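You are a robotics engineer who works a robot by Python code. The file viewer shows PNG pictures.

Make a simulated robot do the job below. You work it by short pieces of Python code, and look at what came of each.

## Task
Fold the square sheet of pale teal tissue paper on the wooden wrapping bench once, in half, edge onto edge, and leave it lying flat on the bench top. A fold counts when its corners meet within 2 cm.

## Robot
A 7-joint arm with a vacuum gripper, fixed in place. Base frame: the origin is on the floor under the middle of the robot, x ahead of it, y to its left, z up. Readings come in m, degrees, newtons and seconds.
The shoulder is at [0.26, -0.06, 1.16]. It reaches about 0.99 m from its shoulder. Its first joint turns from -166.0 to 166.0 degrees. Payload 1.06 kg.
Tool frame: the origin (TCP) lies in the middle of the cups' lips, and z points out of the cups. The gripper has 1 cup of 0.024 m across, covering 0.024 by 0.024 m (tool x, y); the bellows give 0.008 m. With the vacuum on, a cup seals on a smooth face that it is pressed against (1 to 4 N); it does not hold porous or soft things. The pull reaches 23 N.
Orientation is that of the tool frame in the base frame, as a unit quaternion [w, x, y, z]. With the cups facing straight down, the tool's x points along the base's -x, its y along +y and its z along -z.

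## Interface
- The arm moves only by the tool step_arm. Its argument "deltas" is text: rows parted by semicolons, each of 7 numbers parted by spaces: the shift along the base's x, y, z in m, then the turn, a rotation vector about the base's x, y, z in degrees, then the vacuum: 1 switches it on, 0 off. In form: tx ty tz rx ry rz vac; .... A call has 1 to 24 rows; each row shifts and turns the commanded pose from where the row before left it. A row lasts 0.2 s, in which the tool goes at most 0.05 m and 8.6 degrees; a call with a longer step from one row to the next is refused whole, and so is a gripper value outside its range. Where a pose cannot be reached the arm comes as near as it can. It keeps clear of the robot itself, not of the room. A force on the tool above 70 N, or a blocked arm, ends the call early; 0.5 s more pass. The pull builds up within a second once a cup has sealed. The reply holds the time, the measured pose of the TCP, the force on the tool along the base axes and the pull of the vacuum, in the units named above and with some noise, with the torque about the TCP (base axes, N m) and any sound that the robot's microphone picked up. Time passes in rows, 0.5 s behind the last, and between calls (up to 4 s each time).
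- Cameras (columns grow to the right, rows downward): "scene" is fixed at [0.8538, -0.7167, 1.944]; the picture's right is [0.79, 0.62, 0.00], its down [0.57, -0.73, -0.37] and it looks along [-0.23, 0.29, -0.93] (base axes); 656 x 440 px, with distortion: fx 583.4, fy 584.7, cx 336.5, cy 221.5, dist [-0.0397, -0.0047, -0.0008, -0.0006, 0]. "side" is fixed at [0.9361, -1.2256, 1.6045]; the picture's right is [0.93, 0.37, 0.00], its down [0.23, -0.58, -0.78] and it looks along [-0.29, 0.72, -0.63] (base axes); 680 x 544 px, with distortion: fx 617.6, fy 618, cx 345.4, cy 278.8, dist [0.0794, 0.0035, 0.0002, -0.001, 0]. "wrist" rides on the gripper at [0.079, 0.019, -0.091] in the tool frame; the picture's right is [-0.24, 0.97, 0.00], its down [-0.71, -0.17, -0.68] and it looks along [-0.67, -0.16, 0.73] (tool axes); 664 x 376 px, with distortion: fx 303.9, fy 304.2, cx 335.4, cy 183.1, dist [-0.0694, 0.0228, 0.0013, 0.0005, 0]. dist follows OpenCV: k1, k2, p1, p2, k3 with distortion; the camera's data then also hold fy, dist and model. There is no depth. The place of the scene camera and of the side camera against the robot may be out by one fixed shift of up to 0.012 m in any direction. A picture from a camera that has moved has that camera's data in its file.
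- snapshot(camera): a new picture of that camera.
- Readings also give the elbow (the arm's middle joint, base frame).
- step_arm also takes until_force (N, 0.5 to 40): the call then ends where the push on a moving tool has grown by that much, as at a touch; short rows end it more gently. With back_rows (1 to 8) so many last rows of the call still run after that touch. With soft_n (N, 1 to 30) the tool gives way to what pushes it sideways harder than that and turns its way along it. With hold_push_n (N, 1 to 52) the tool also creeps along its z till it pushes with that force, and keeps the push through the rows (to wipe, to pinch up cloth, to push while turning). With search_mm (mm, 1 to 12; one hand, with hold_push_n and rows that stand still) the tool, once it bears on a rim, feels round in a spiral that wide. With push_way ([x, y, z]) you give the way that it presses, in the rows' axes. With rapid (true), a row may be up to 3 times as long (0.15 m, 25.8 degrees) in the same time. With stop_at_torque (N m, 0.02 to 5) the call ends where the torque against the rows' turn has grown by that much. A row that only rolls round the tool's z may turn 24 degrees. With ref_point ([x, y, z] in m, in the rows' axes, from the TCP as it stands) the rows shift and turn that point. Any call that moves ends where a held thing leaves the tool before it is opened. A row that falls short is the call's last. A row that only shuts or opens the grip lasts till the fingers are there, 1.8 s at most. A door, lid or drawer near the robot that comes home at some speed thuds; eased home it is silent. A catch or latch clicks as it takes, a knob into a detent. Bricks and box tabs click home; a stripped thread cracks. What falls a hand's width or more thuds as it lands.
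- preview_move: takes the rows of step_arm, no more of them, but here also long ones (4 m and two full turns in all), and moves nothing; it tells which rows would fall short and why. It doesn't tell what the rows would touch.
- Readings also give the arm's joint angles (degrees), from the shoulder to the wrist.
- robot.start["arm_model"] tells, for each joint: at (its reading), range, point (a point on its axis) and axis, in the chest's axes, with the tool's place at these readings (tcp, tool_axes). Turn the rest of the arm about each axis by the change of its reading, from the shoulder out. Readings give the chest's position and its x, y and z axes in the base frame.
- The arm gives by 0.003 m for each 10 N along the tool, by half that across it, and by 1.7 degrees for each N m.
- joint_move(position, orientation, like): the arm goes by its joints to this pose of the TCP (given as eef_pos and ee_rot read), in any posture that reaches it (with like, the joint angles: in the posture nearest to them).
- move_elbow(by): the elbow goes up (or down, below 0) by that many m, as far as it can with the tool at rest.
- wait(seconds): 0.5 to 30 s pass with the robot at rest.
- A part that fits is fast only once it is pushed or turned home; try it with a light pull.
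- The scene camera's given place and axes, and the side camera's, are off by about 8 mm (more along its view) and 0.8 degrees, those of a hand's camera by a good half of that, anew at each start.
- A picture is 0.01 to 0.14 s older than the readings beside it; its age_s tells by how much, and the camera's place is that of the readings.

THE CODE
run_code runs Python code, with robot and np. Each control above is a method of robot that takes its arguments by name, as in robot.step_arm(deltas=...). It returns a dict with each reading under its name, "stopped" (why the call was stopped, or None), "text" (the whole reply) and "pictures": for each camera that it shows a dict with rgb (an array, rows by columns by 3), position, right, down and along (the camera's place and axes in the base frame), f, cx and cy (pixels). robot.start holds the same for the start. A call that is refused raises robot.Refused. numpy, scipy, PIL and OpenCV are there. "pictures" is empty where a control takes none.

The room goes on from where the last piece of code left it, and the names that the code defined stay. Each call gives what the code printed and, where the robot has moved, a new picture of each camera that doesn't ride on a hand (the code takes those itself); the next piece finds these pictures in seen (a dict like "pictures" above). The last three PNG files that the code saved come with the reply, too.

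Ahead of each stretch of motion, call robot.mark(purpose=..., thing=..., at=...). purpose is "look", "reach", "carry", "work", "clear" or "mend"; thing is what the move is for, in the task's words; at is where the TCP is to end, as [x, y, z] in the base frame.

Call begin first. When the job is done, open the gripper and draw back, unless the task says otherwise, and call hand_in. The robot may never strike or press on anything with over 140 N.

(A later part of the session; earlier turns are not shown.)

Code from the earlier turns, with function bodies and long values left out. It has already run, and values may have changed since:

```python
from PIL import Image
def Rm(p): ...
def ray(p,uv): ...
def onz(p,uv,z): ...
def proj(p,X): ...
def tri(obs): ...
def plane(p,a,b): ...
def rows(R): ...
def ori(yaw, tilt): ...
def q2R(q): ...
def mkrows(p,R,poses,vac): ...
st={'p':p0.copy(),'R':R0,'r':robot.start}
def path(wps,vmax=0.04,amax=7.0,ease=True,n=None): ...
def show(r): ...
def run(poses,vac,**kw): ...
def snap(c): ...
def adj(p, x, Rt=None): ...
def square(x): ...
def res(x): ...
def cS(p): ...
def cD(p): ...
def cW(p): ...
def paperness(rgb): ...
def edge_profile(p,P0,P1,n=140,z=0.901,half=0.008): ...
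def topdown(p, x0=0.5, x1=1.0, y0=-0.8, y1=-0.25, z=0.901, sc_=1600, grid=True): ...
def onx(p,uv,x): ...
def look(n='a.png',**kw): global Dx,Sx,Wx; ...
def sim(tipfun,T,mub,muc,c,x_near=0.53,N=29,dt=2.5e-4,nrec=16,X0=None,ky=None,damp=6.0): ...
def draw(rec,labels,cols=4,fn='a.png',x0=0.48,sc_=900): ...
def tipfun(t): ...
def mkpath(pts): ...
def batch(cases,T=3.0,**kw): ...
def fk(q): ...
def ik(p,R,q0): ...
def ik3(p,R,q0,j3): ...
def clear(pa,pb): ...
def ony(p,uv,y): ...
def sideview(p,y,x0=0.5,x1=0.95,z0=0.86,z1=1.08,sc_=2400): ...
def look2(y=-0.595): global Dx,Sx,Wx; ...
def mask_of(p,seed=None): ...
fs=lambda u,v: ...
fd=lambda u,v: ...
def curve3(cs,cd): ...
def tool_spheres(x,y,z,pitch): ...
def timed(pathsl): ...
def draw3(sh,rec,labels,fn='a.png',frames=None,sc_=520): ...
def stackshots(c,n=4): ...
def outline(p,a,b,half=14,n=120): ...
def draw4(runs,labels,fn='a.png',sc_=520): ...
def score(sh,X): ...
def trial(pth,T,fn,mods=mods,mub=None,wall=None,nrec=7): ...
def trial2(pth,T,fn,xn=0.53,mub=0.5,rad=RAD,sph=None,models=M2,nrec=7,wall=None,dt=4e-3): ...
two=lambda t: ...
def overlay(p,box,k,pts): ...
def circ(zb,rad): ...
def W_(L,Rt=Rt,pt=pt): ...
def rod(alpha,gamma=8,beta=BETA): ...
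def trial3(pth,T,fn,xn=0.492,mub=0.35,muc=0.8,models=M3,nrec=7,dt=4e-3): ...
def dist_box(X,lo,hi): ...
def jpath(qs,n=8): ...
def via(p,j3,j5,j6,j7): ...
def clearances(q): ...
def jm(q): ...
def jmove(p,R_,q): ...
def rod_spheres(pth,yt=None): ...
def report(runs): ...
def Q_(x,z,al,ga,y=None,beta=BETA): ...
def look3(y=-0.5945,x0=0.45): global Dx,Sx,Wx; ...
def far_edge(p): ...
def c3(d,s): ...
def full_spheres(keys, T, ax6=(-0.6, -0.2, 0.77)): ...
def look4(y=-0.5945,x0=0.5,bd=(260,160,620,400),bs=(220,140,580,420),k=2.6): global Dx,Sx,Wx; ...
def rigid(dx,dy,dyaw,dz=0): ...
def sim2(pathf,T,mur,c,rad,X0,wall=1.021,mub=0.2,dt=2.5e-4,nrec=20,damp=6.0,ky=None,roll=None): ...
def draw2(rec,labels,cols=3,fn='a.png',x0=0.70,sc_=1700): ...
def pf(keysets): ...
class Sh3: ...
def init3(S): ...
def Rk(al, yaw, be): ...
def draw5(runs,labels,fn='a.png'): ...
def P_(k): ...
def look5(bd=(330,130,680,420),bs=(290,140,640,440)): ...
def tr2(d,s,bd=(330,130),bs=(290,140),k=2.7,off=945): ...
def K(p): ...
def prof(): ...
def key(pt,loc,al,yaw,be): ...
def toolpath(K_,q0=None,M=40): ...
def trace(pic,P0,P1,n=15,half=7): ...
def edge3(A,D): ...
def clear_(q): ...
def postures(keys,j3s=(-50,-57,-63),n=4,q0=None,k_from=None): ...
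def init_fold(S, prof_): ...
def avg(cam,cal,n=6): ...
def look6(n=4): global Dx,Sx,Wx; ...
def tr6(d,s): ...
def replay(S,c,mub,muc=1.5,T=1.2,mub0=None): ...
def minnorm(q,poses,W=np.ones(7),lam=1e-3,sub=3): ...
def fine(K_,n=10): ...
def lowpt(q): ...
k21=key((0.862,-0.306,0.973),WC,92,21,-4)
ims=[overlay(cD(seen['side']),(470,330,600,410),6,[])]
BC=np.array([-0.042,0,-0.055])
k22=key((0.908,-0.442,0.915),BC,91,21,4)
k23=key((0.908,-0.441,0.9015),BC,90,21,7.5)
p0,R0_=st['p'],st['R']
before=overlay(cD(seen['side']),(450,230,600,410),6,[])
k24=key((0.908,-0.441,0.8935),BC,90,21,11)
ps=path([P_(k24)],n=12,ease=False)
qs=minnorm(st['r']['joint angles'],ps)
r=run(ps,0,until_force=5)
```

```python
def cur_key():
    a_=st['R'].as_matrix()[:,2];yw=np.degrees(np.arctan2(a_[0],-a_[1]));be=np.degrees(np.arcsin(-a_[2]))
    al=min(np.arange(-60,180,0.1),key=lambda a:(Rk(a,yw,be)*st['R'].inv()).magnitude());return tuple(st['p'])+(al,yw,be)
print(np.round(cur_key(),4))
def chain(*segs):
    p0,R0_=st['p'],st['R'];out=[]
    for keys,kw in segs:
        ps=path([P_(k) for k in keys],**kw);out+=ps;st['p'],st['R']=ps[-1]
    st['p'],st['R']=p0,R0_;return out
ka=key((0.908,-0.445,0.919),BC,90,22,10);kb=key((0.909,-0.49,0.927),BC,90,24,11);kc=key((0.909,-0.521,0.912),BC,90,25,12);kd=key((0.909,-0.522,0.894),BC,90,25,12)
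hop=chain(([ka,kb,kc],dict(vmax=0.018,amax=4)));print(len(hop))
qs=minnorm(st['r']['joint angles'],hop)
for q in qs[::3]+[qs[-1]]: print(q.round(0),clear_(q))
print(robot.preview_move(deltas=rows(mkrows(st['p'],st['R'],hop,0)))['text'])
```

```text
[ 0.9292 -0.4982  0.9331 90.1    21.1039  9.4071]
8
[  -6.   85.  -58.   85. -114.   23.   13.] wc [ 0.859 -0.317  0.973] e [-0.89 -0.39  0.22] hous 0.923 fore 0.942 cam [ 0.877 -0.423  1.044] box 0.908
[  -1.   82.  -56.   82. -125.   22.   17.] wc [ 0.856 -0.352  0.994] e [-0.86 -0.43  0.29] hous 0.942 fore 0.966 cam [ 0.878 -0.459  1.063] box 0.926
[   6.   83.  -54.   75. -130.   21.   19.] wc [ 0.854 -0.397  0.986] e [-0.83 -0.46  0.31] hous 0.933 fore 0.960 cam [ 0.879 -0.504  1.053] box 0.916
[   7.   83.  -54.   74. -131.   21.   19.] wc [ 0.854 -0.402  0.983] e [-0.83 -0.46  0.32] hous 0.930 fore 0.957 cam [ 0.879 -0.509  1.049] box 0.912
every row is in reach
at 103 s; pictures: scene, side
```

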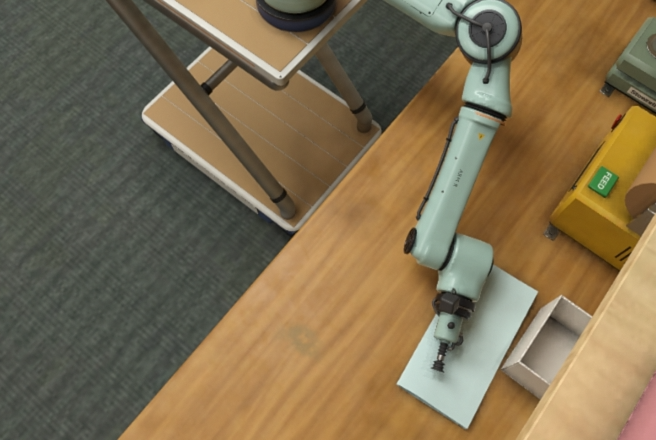

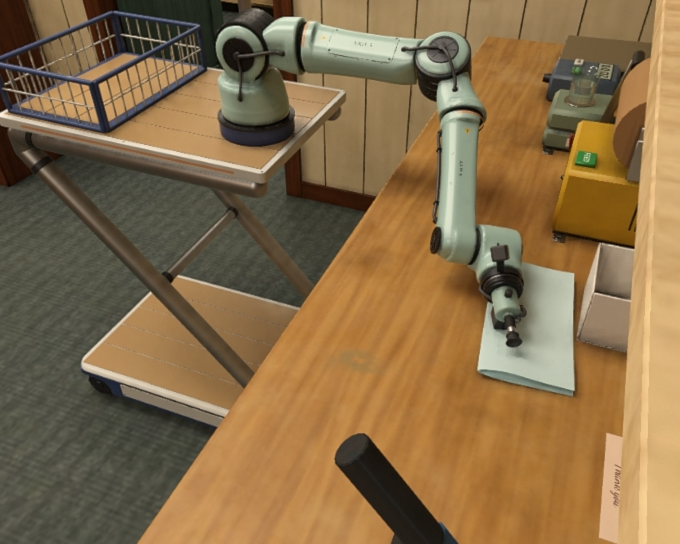

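```python
ka=key((0.908,-0.443,0.925),BC,90,22,10);kb=key((0.909,-0.485,0.936),BC,90,24,11);kc=key((0.909,-0.520,0.922),BC,90,25,12);kd=key((0.909,-0.522,0.906),BC,90,25,12);ke_=key((0.909,-0.522,0.893),BC,90,25,12)
robot.mark(purpose='work',thing='right end of the fold of the tissue paper',at=[float(v) for v in key((0.909,-0.522,0.9),BC,90,25,12)[:3]])
r=run(chain(([ka,kb,kc,kd],dict(vmax=0.018,amax=4))),0)
mid=overlay(cD(snap('side')),(450,230,600,410),6,[])
r=run(path([P_(ke_)],n=9,ease=False),0,until_force=6);look6(1)
print('BC',np.array(st['r']['eef_pos'])+q2R(st['r']['ee_rot']).apply(BC))
Image.fromarray(mid).save('c.png')
```

```text
time: 105.6 | eef_pos: [0.9347, -0.5787, 0.9344] | ee_rot: [0.34, 0.654, -0.418, 0.531] | contact_force: [0.0, 0.1, 0.4] | torque: [-0.03, 0.01, 0.02] | pull: 0.1 | joint angles: [6.8, 83.5, -53.4, 73.7, -129.2, 21.8, 17.4] | elbow: [0.6663, -0.1403, 1.1829] | joints allow a turn about the tool's z of: [220.0, -240.0] | chest position: [0.261, -0.001, 1.1601] | chest axes: [[1.0, -0.0001, -0.0013], [0.0001, 1.0, 0.0008], [0.0013, -0.0008, 1.0]]
time: 107.8 | eef_pos: [0.9367, -0.5787, 0.9297] | ee_rot: [0.338, 0.656, -0.419, 0.529] | contact_force: [0.2, -0.4, 1.0] | torque: [0.05, 0.02, 0.02] | pull: 0.1 | joint angles: [7.1, 84.1, -53.2, 73.0, -128.7, 21.6, 17.0] | elbow: [0.6658, -0.144, 1.1788] | joints allow a turn about the tool's z of: [220.0, -240.0] | chest position: [0.261, -0.0009, 1.1601] | chest axes: [[1.0, 0.0, -0.0013], [0.0, 1.0, 0.0008], [0.0013, -0.0008, 1.0]] | stopped in row 7: the force on the tool changed by as much as was asked; the commanded pose now lies on the row's line, as far along as the tool got
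wc [ 0.855 -0.401  0.973] e [-0.84 -0.46  0.29] hous 0.921 fore 0.946 cam [ 0.881 -0.509  1.039] box 0.902
BC [ 0.91035983 -0.52185808  0.90030287]
at 108 s; pictures: scene, side, a.png, b.png, c.png
```

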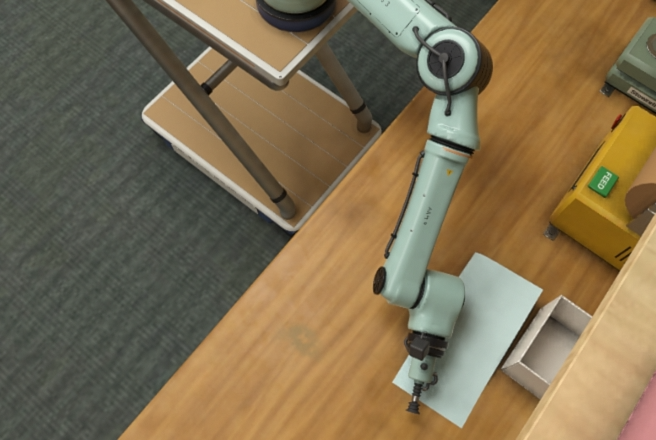

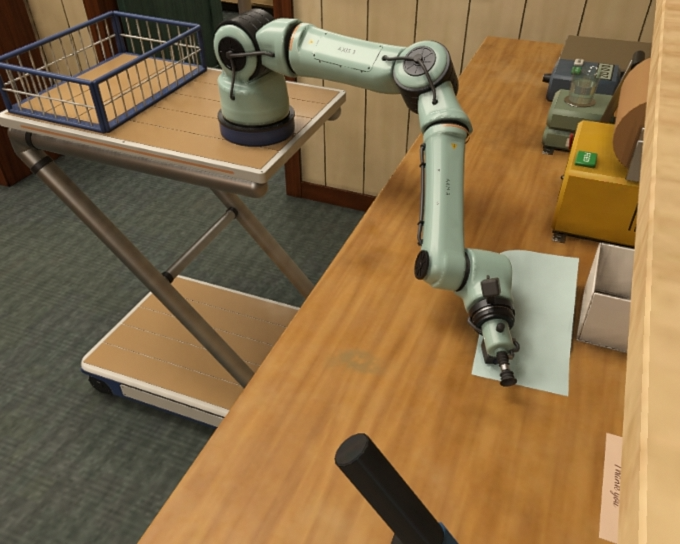

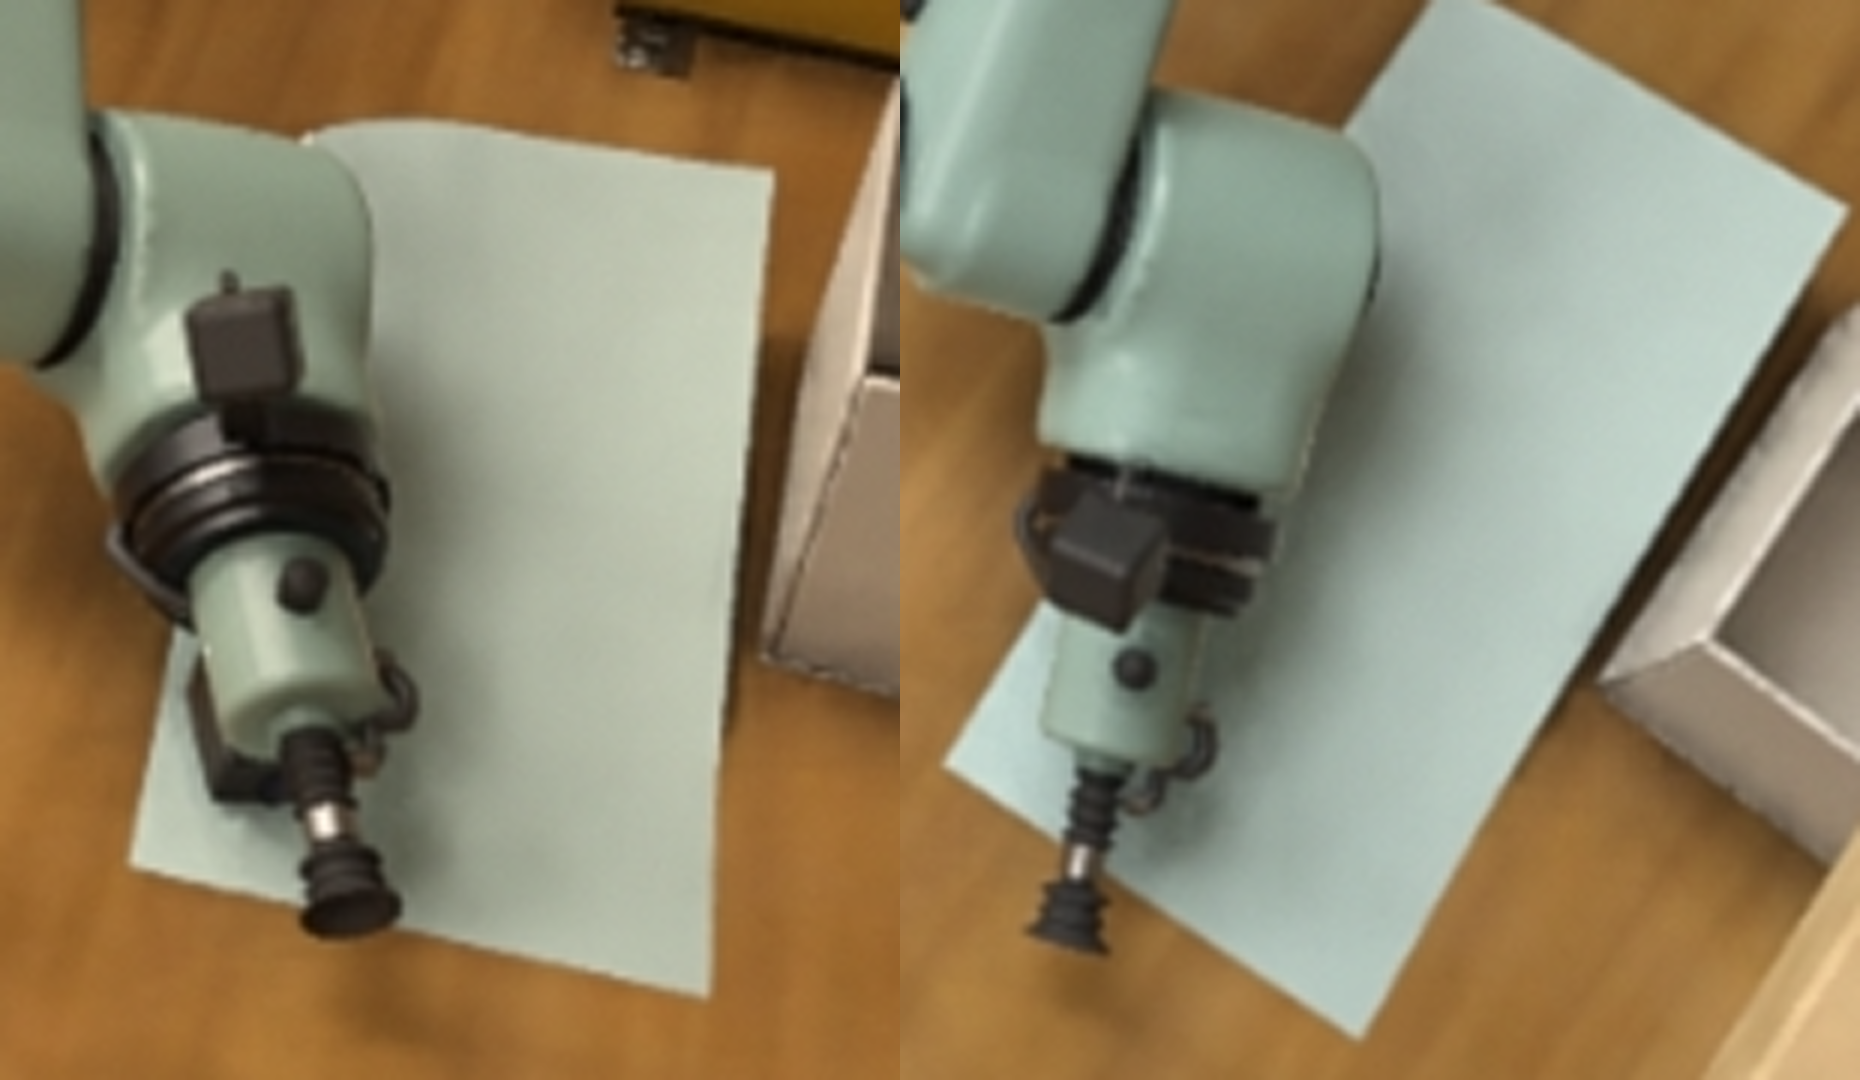

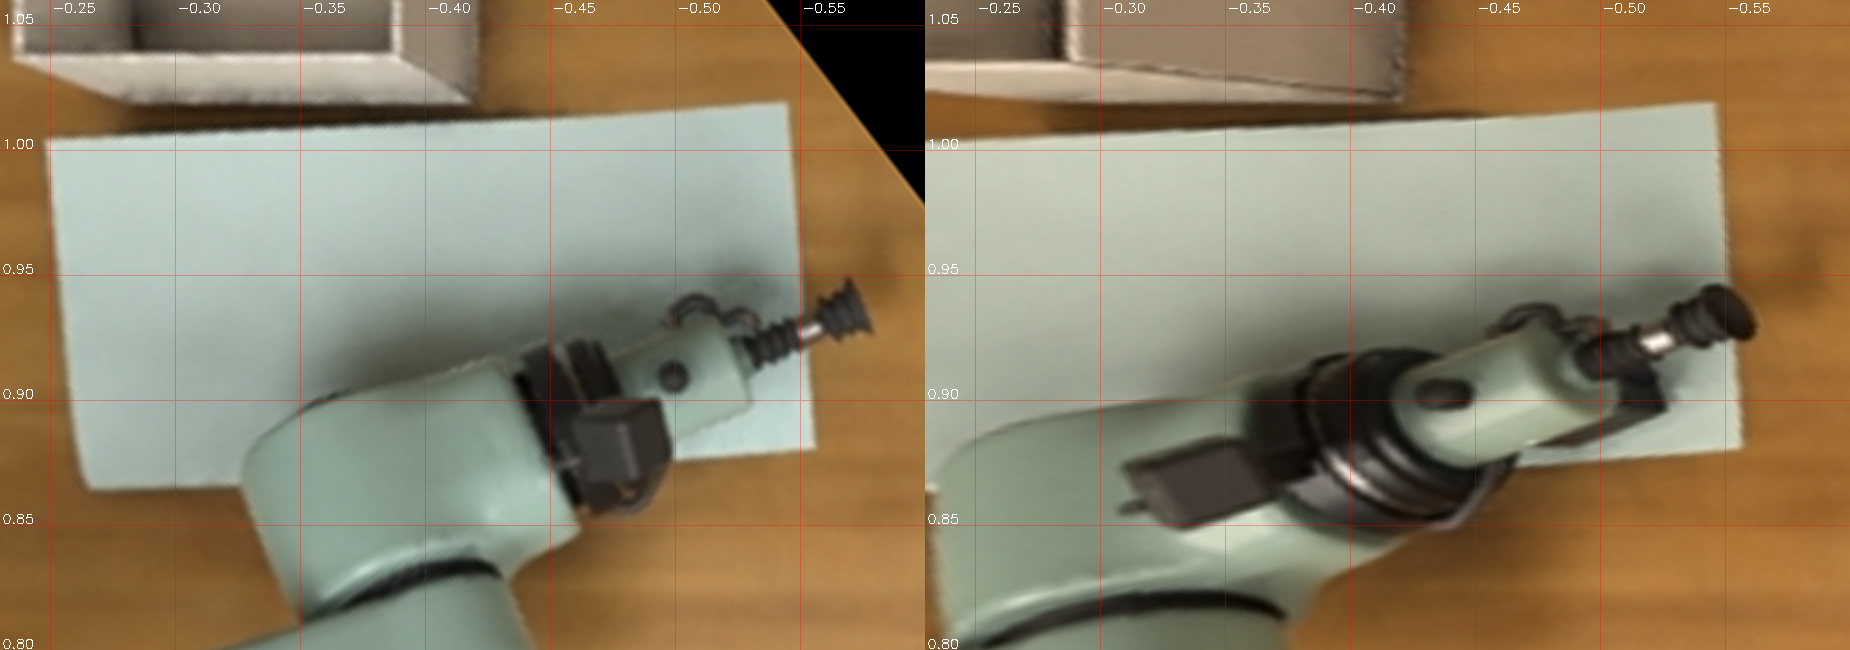

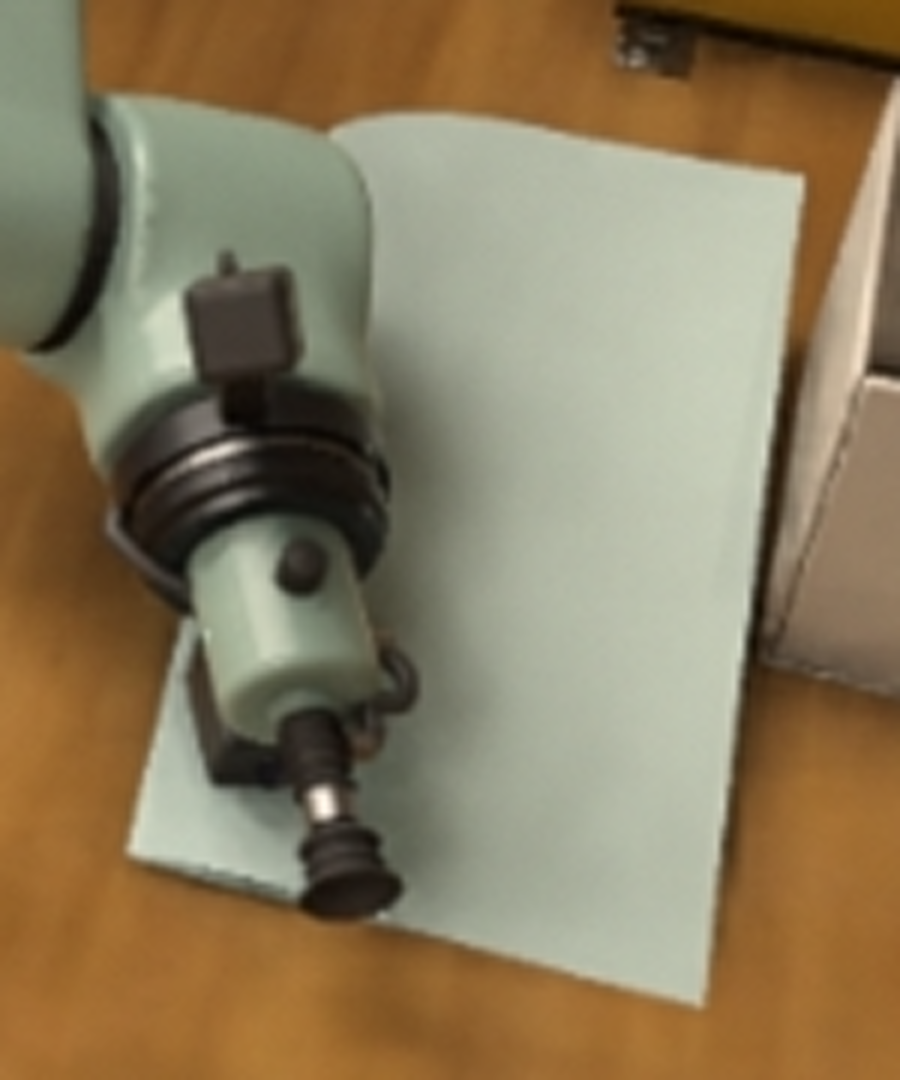

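```python
def press_at(x,y,yaw,be,zhop,F=6,thing='fold of the tissue paper'):
    k=cur_key();b=np.array(k[:3])+Rk(*k[3:]).apply(BC);mix=lambda a:(k[4]*(1-a)+yaw*a,k[5]*(1-a)+be*a);P1=np.array([x,y])
    at=lambda a,z:key(tuple(b[:2]*(1-a)+P1*a)+(z,),BC,90,*mix(a))
    keys=[at(0.02,zhop-0.014),at(0.25,zhop),at(0.8,zhop+0.002),at(0.99,zhop-0.01),at(1,0.905)]
    ps=chain((keys,dict(vmax=0.022,amax=4)));qs=minnorm(st['r']['joint angles'],ps);print(len(ps),qs[-1].round(0),clear_(qs[-1]))
    pv=robot.preview_move(deltas=rows(mkrows(st['p'],st['R'],ps,0)))['text'];assert 'every row' in pv,pv
    robot.mark(purpose='work',thing=thing,at=[float(v) for v in at(1,0.9)[:3]])
    pre=[]
    run(ps,0);pre.append(overlay(cD(snap('side')),(450,230,600,410),6,[]))
    run(path([P_(at(1,0.893))],n=8,ease=False),0,until_force=F)
    print('BC',np.array(st['r']['eef_pos'])+q2R(st['r']['ee_rot']).apply(BC));return pre[0]
mid=press_at(0.891,-0.368,22,13,0.940);look6(1);Image.fromarray(mid).save('c.png')
```

```text
12 [ -14.   81.  -54.   94. -116.   24.   15.] wc [ 0.842 -0.248  0.978] e [-0.87 -0.42  0.25] hous 0.928 fore 0.949 cam [ 0.863 -0.357  1.043] box 0.905
time: 111.2 | eef_pos: [0.9153, -0.4248, 0.9334] | ee_rot: [0.348, 0.648, -0.44, 0.516] | contact_force: [-0.5, 0.2, -0.1] | torque: [0.02, 0.02, 0.01] | pull: 0.1 | joint angles: [-13.9, 80.3, -54.4, 94.9, -115.4, 23.8, 14.3] | elbow: [0.6678, 0.0081, 1.2074] | joints allow a turn about the tool's z of: [220.0, -250.0] | chest position: [0.261, -0.0004, 1.1601] | chest axes: [[1.0, 0.0001, -0.0013], [-0.0001, 1.0, 0.0004], [0.0013, -0.0004, 1.0]]
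time: 113.4 | eef_pos: [0.9143, -0.4252, 0.9271] | ee_rot: [0.347, 0.649, -0.441, 0.514] | contact_force: [-0.3, -0.7, 2.8] | torque: [0.12, 0.0, -0.02] | pull: 0.0 | joint angles: [-13.6, 80.7, -53.9, 94.6, -115.4, 24.0, 14.5] | elbow: [0.6683, 0.0062, 1.203] | joints allow a turn about the tool's z of: [220.0, -250.0] | chest position: [0.261, -0.0004, 1.1601] | chest axes: [[1.0, 0.0, -0.0013], [0.0, 1.0, 0.0003], [0.0013, -0.0003, 1.0]] | stopped in row 7: the force on the tool changed by as much as was asked; the commanded pose now lies on the row's line, as far along as the tool got
BC [ 0.89096202 -0.36645091  0.89894182]
wc [ 0.842 -0.245  0.976] e [-0.88 -0.41  0.24] hous 0.925 fore 0.946 cam [ 0.862 -0.355  1.04 ] box 0.902
at 114 s; pictures: scene, side, a.png, b.png, c.png
```

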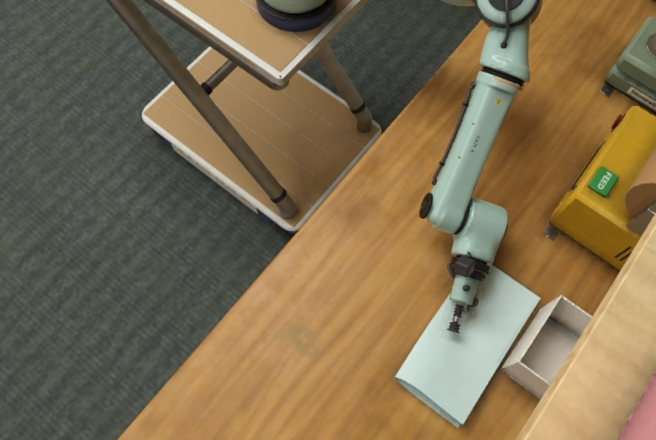

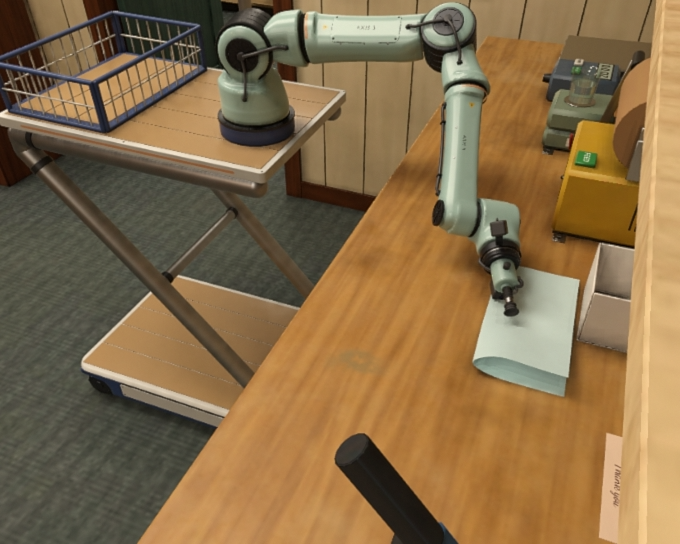

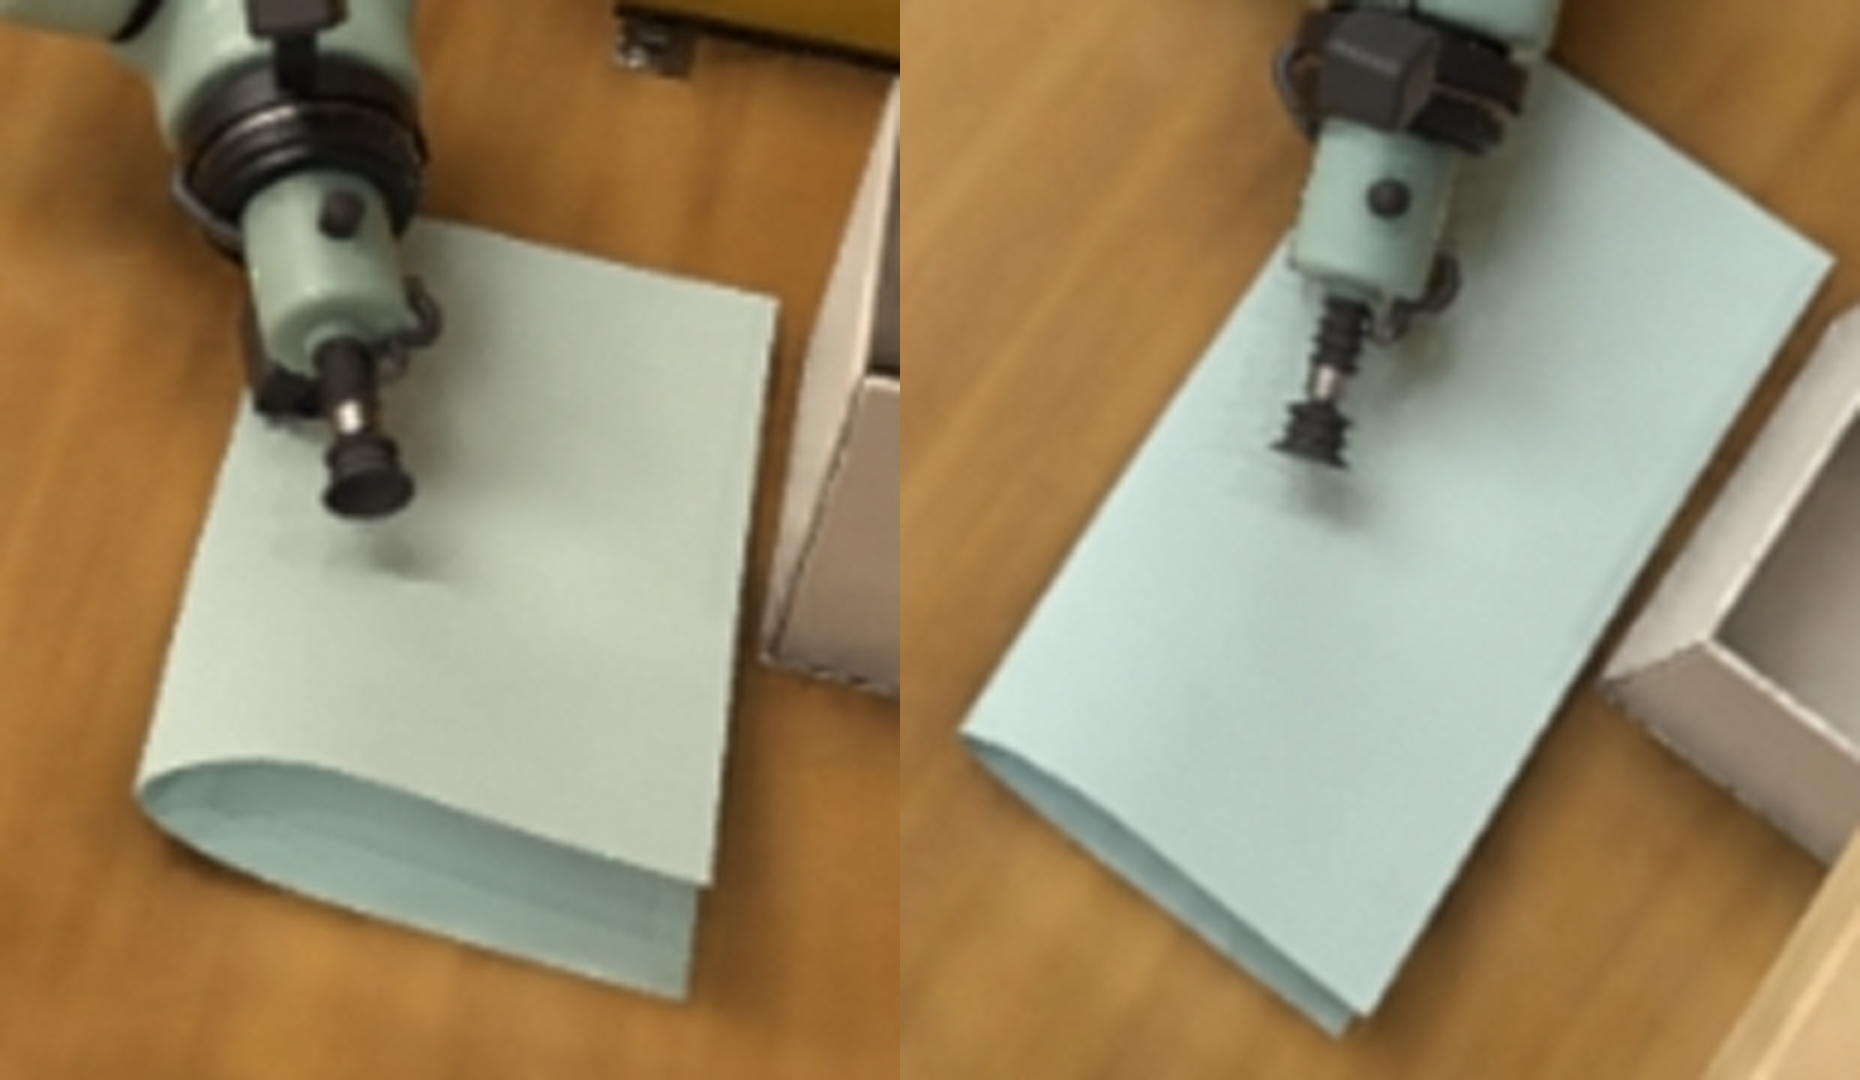

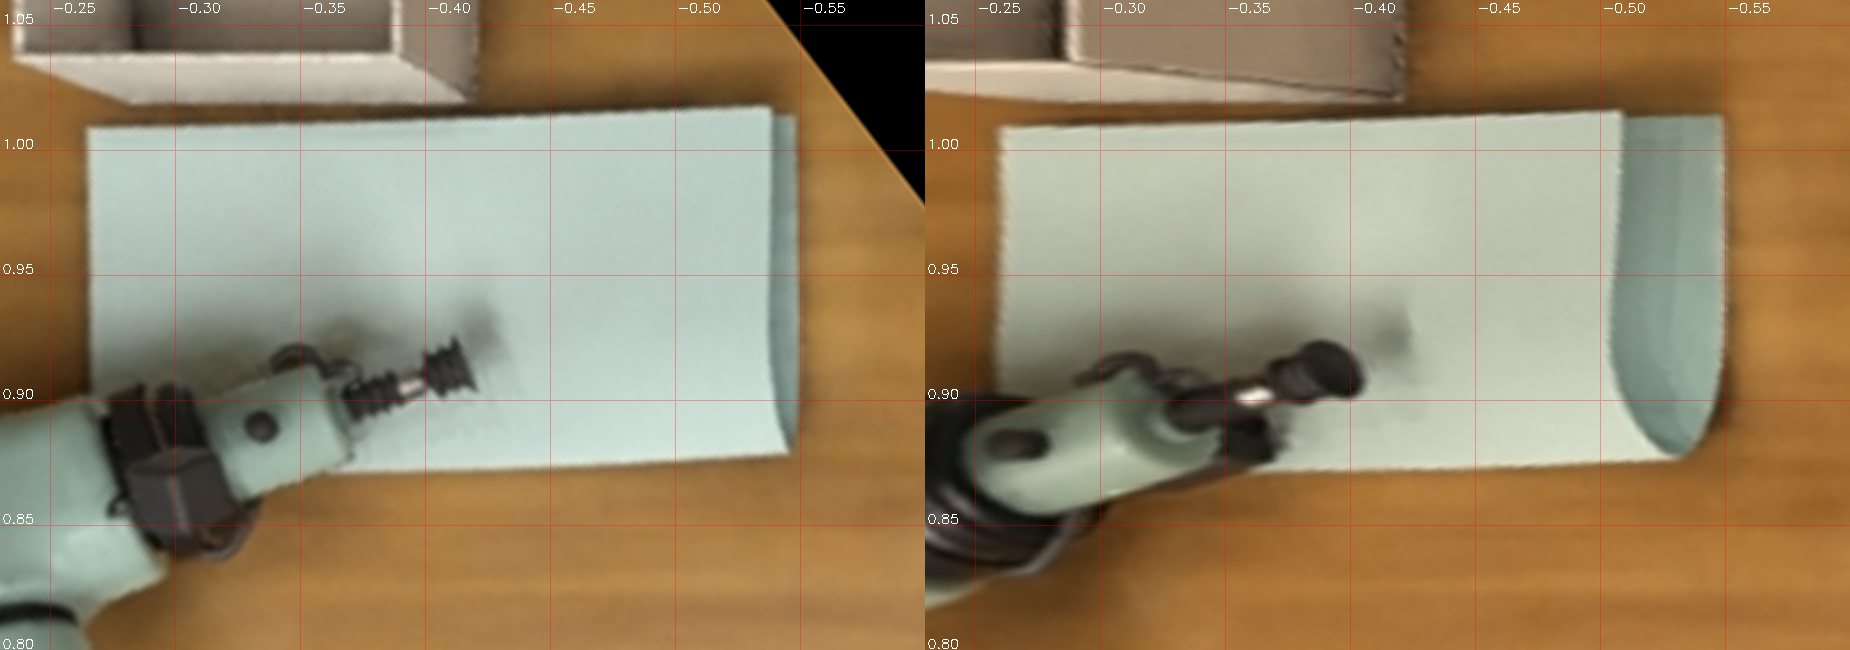

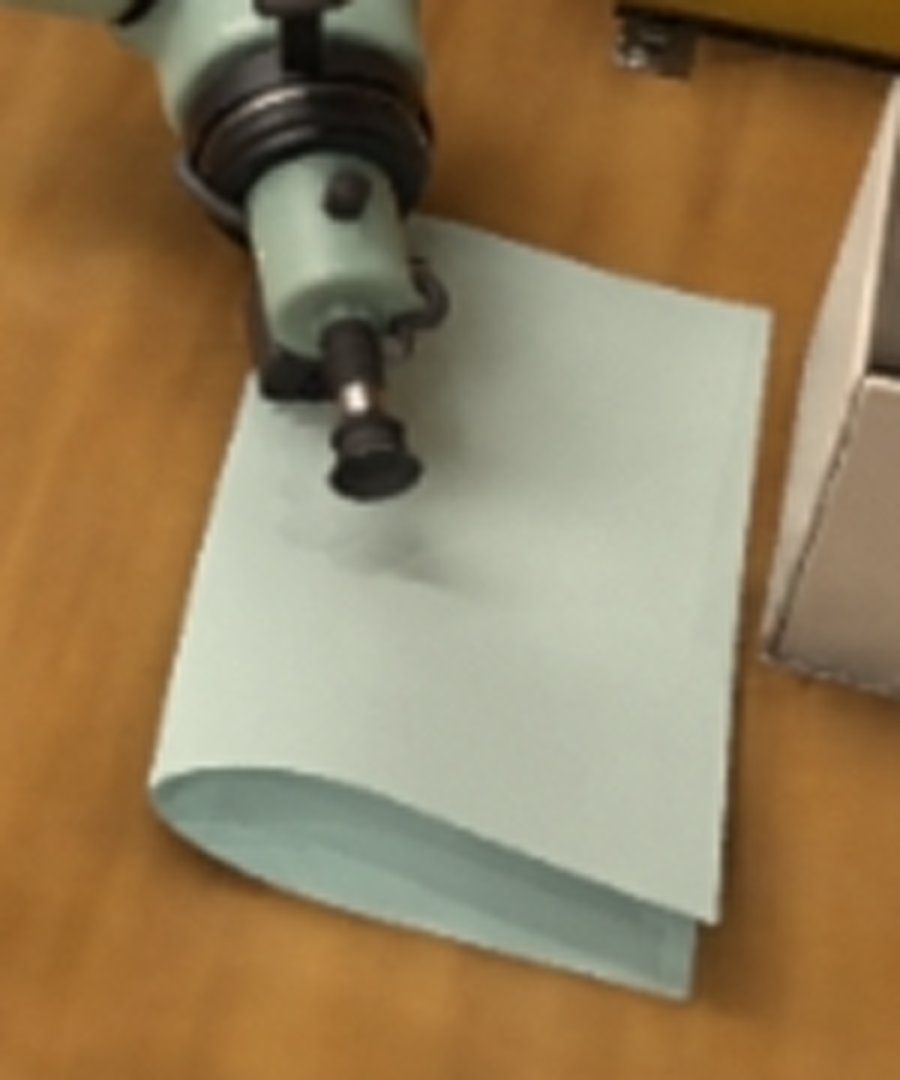

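```python
mid=press_at(0.884,-0.297,23,14,0.930,F=6,thing='left end of the fold of the tissue paper')
r=robot.step_arm(deltas=rows([[0]*7]*20),hold_push_n=15,push_way=[0,0,-1]);show(r);st['r']=r;st['p']=np.array(r['eef_pos'])
look6(1);Image.fromarray(mid).save('c.png')
```

```text
8 [ -22.   79.  -53.  101. -111.   24.   13.] wc [ 0.834 -0.179  0.98 ] e [-0.88 -0.43  0.22] hous 0.931 fore 0.950 cam [ 0.857 -0.289  1.043] box 0.905
time: 115.6 | eef_pos: [0.9093, -0.3557, 0.9338] | ee_rot: [0.339, 0.655, -0.436, 0.516] | contact_force: [-0.2, 0.3, -0.1] | torque: [-0.02, -0.03, 0.0] | pull: 0.0 | joint angles: [-21.7, 78.9, -53.4, 100.8, -110.8, 24.5, 12.6] | elbow: [0.6531, 0.0616, 1.2156] | joints allow a turn about the tool's z of: [180.0, -250.0] | chest position: [0.2612, 0.0008, 1.1584] | chest axes: [[1.0, 0.0001, -0.0013], [-0.0001, 1.0, 0.0002], [0.0013, -0.0002, 1.0]]
time: 117.7 | eef_pos: [0.9088, -0.3551, 0.9282] | ee_rot: [0.339, 0.656, -0.438, 0.514] | contact_force: [0.5, 0.4, 2.8] | torque: [0.12, 0.0, -0.03] | pull: 0.1 | joint angles: [-21.5, 79.2, -52.9, 100.7, -110.8, 24.8, 12.9] | elbow: [0.6535, 0.0623, 1.2134] | joints allow a turn about the tool's z of: [220.0, -250.0] | chest position: [0.2612, 0.0008, 1.1584] | chest axes: [[1.0, 0.0, -0.0013], [0.0, 1.0, 0.0002], [0.0013, -0.0002, 1.0]] | stopped in row 7: the force on the tool changed by as much as was asked; the commanded pose now lies on the row's line, as far along as the tool got
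BC [ 0.88432741 -0.29645042  0.90080805]
time: 121.9 | eef_pos: [0.9096, -0.3558, 0.9257] | ee_rot: [0.336, 0.661, -0.44, 0.506] | contact_force: [0.6, -0.3, 15.0] | mean force: [0.06, -0.7, 13.95] | torque: [0.9, 0.28, 0.03] | pull: 0.0 | joint angles: [-21.0, 78.8, -52.6, 100.5, -111.4, 23.9, 12.5] | elbow: [0.6549, 0.0586, 1.2155] | joints allow a turn about the tool's z of: [220.0, -250.0] | chest position: [0.2607, 0.001, 1.1586] | chest axes: [[1.0, 0.0, -0.0008], [0.0, 1.0, 0.0], [0.0008, 0.0, 1.0]]
wc [ 0.835 -0.18   0.979] e [-0.88 -0.43  0.21] hous 0.930 fore 0.947 cam [ 0.857 -0.291  1.039] box 0.901
at 122 s; pictures: scene, side, a.png, b.png, c.png
```

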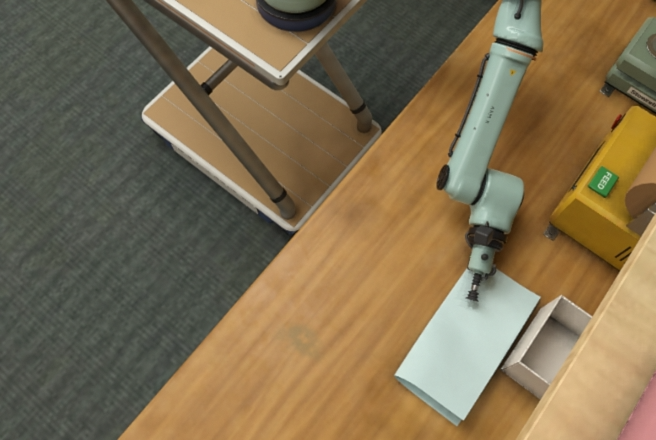

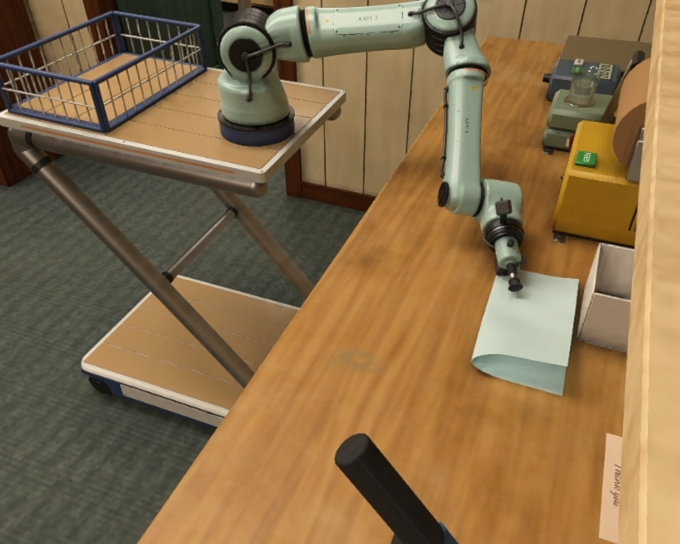

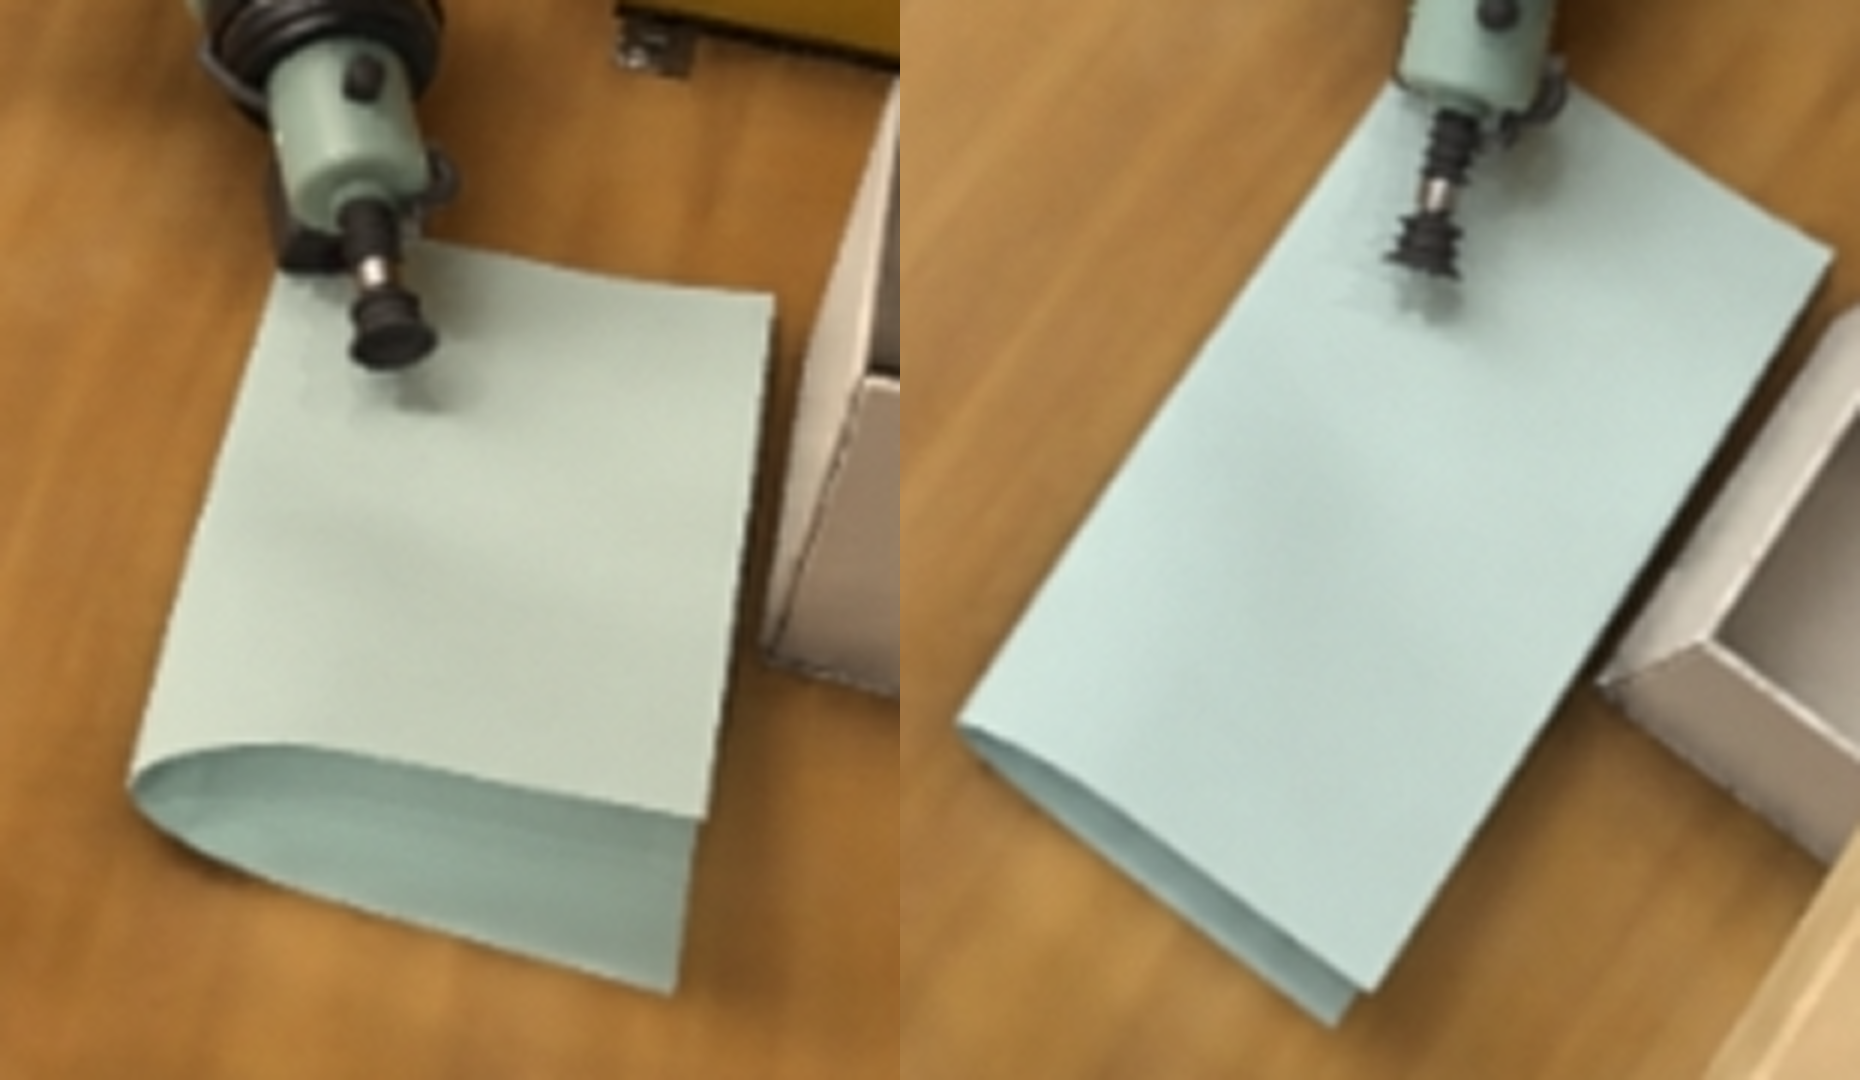

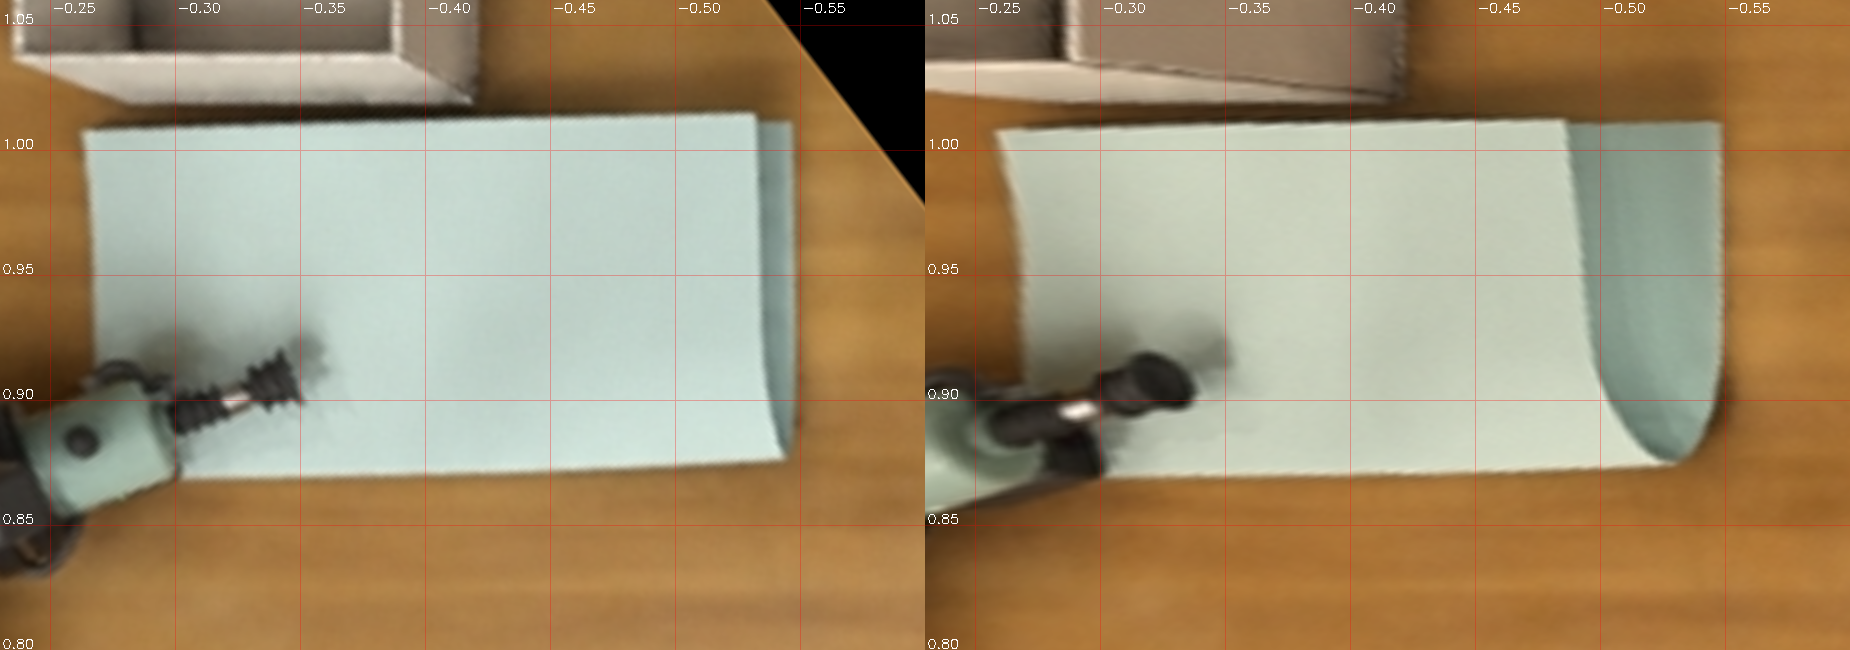

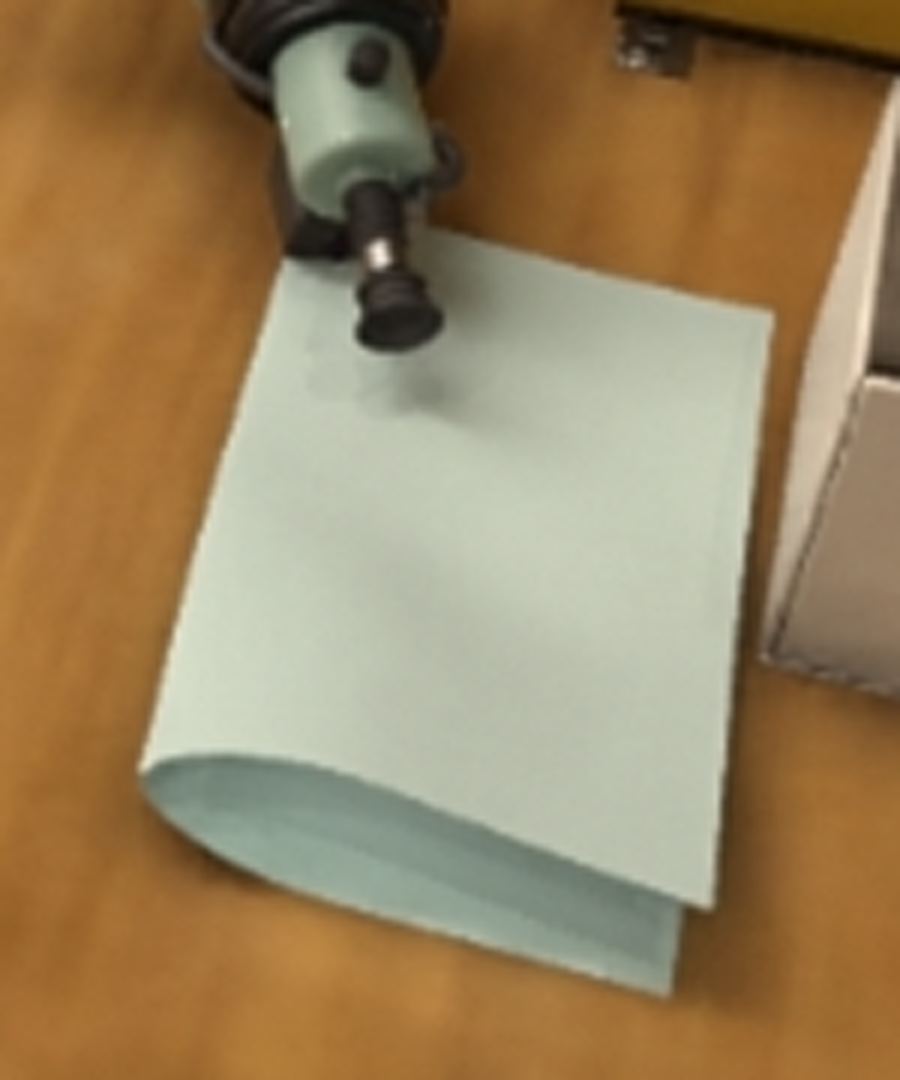

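```python
k=cur_key();b=np.array(k[:3])+Rk(*k[3:]).apply(BC);print(b,k)
k30=key((b[0],b[1],0.915),BC,90,23,14);k31=key((b[0]+0.003,b[1]-0.002,0.935),BC,90,23,14);k32=key((b[0]+0.012,b[1]-0.015,0.952),BC,90,23,14)
robot.mark(purpose='clear',thing='fold of the tissue paper',at=[float(v) for v in k32[:3]])
run(chain(([k30,k31,k32],dict(vmax=0.005,amax=3))),0)
ims=[overlay(cD(snap('side')),(450,230,600,410),4,[]) for _ in range(4)];look6(1);Image.fromarray(np.hstack(ims[::1][:3])).save('c.png')
```

```text
[ 0.88477803 -0.2973231   0.89825328] (np.float64(0.9096), np.float64(-0.3558), np.float64(0.9257), np.float64(90.00000000000213), np.float64(23.0), np.float64(13.999999999999991))
time: 125.4 | eef_pos: [0.9218, -0.3704, 0.9752] | ee_rot: [0.341, 0.658, -0.435, 0.511] | contact_force: [0.3, -1.2, -0.7] | torque: [0.04, 0.01, -0.04] | pull: 0.1 | joint angles: [-20.4, 75.0, -55.0, 100.1, -111.7, 22.4, 8.5] | elbow: [0.6503, 0.0527, 1.244] | joints allow a turn about the tool's z of: [230.0, -240.0] | chest position: [0.2612, 0.0007, 1.1584] | chest axes: [[1.0, 0.0, -0.0013], [0.0, 1.0, 0.0003], [0.0013, -0.0003, 1.0]]
wc [ 0.846 -0.192  1.025] e [-0.9  -0.42  0.15] hous 0.979 fore 0.991 cam [ 0.869 -0.303  1.088] box 0.950
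at 125 s; pictures: scene, side, a.png, b.png, c.png
```

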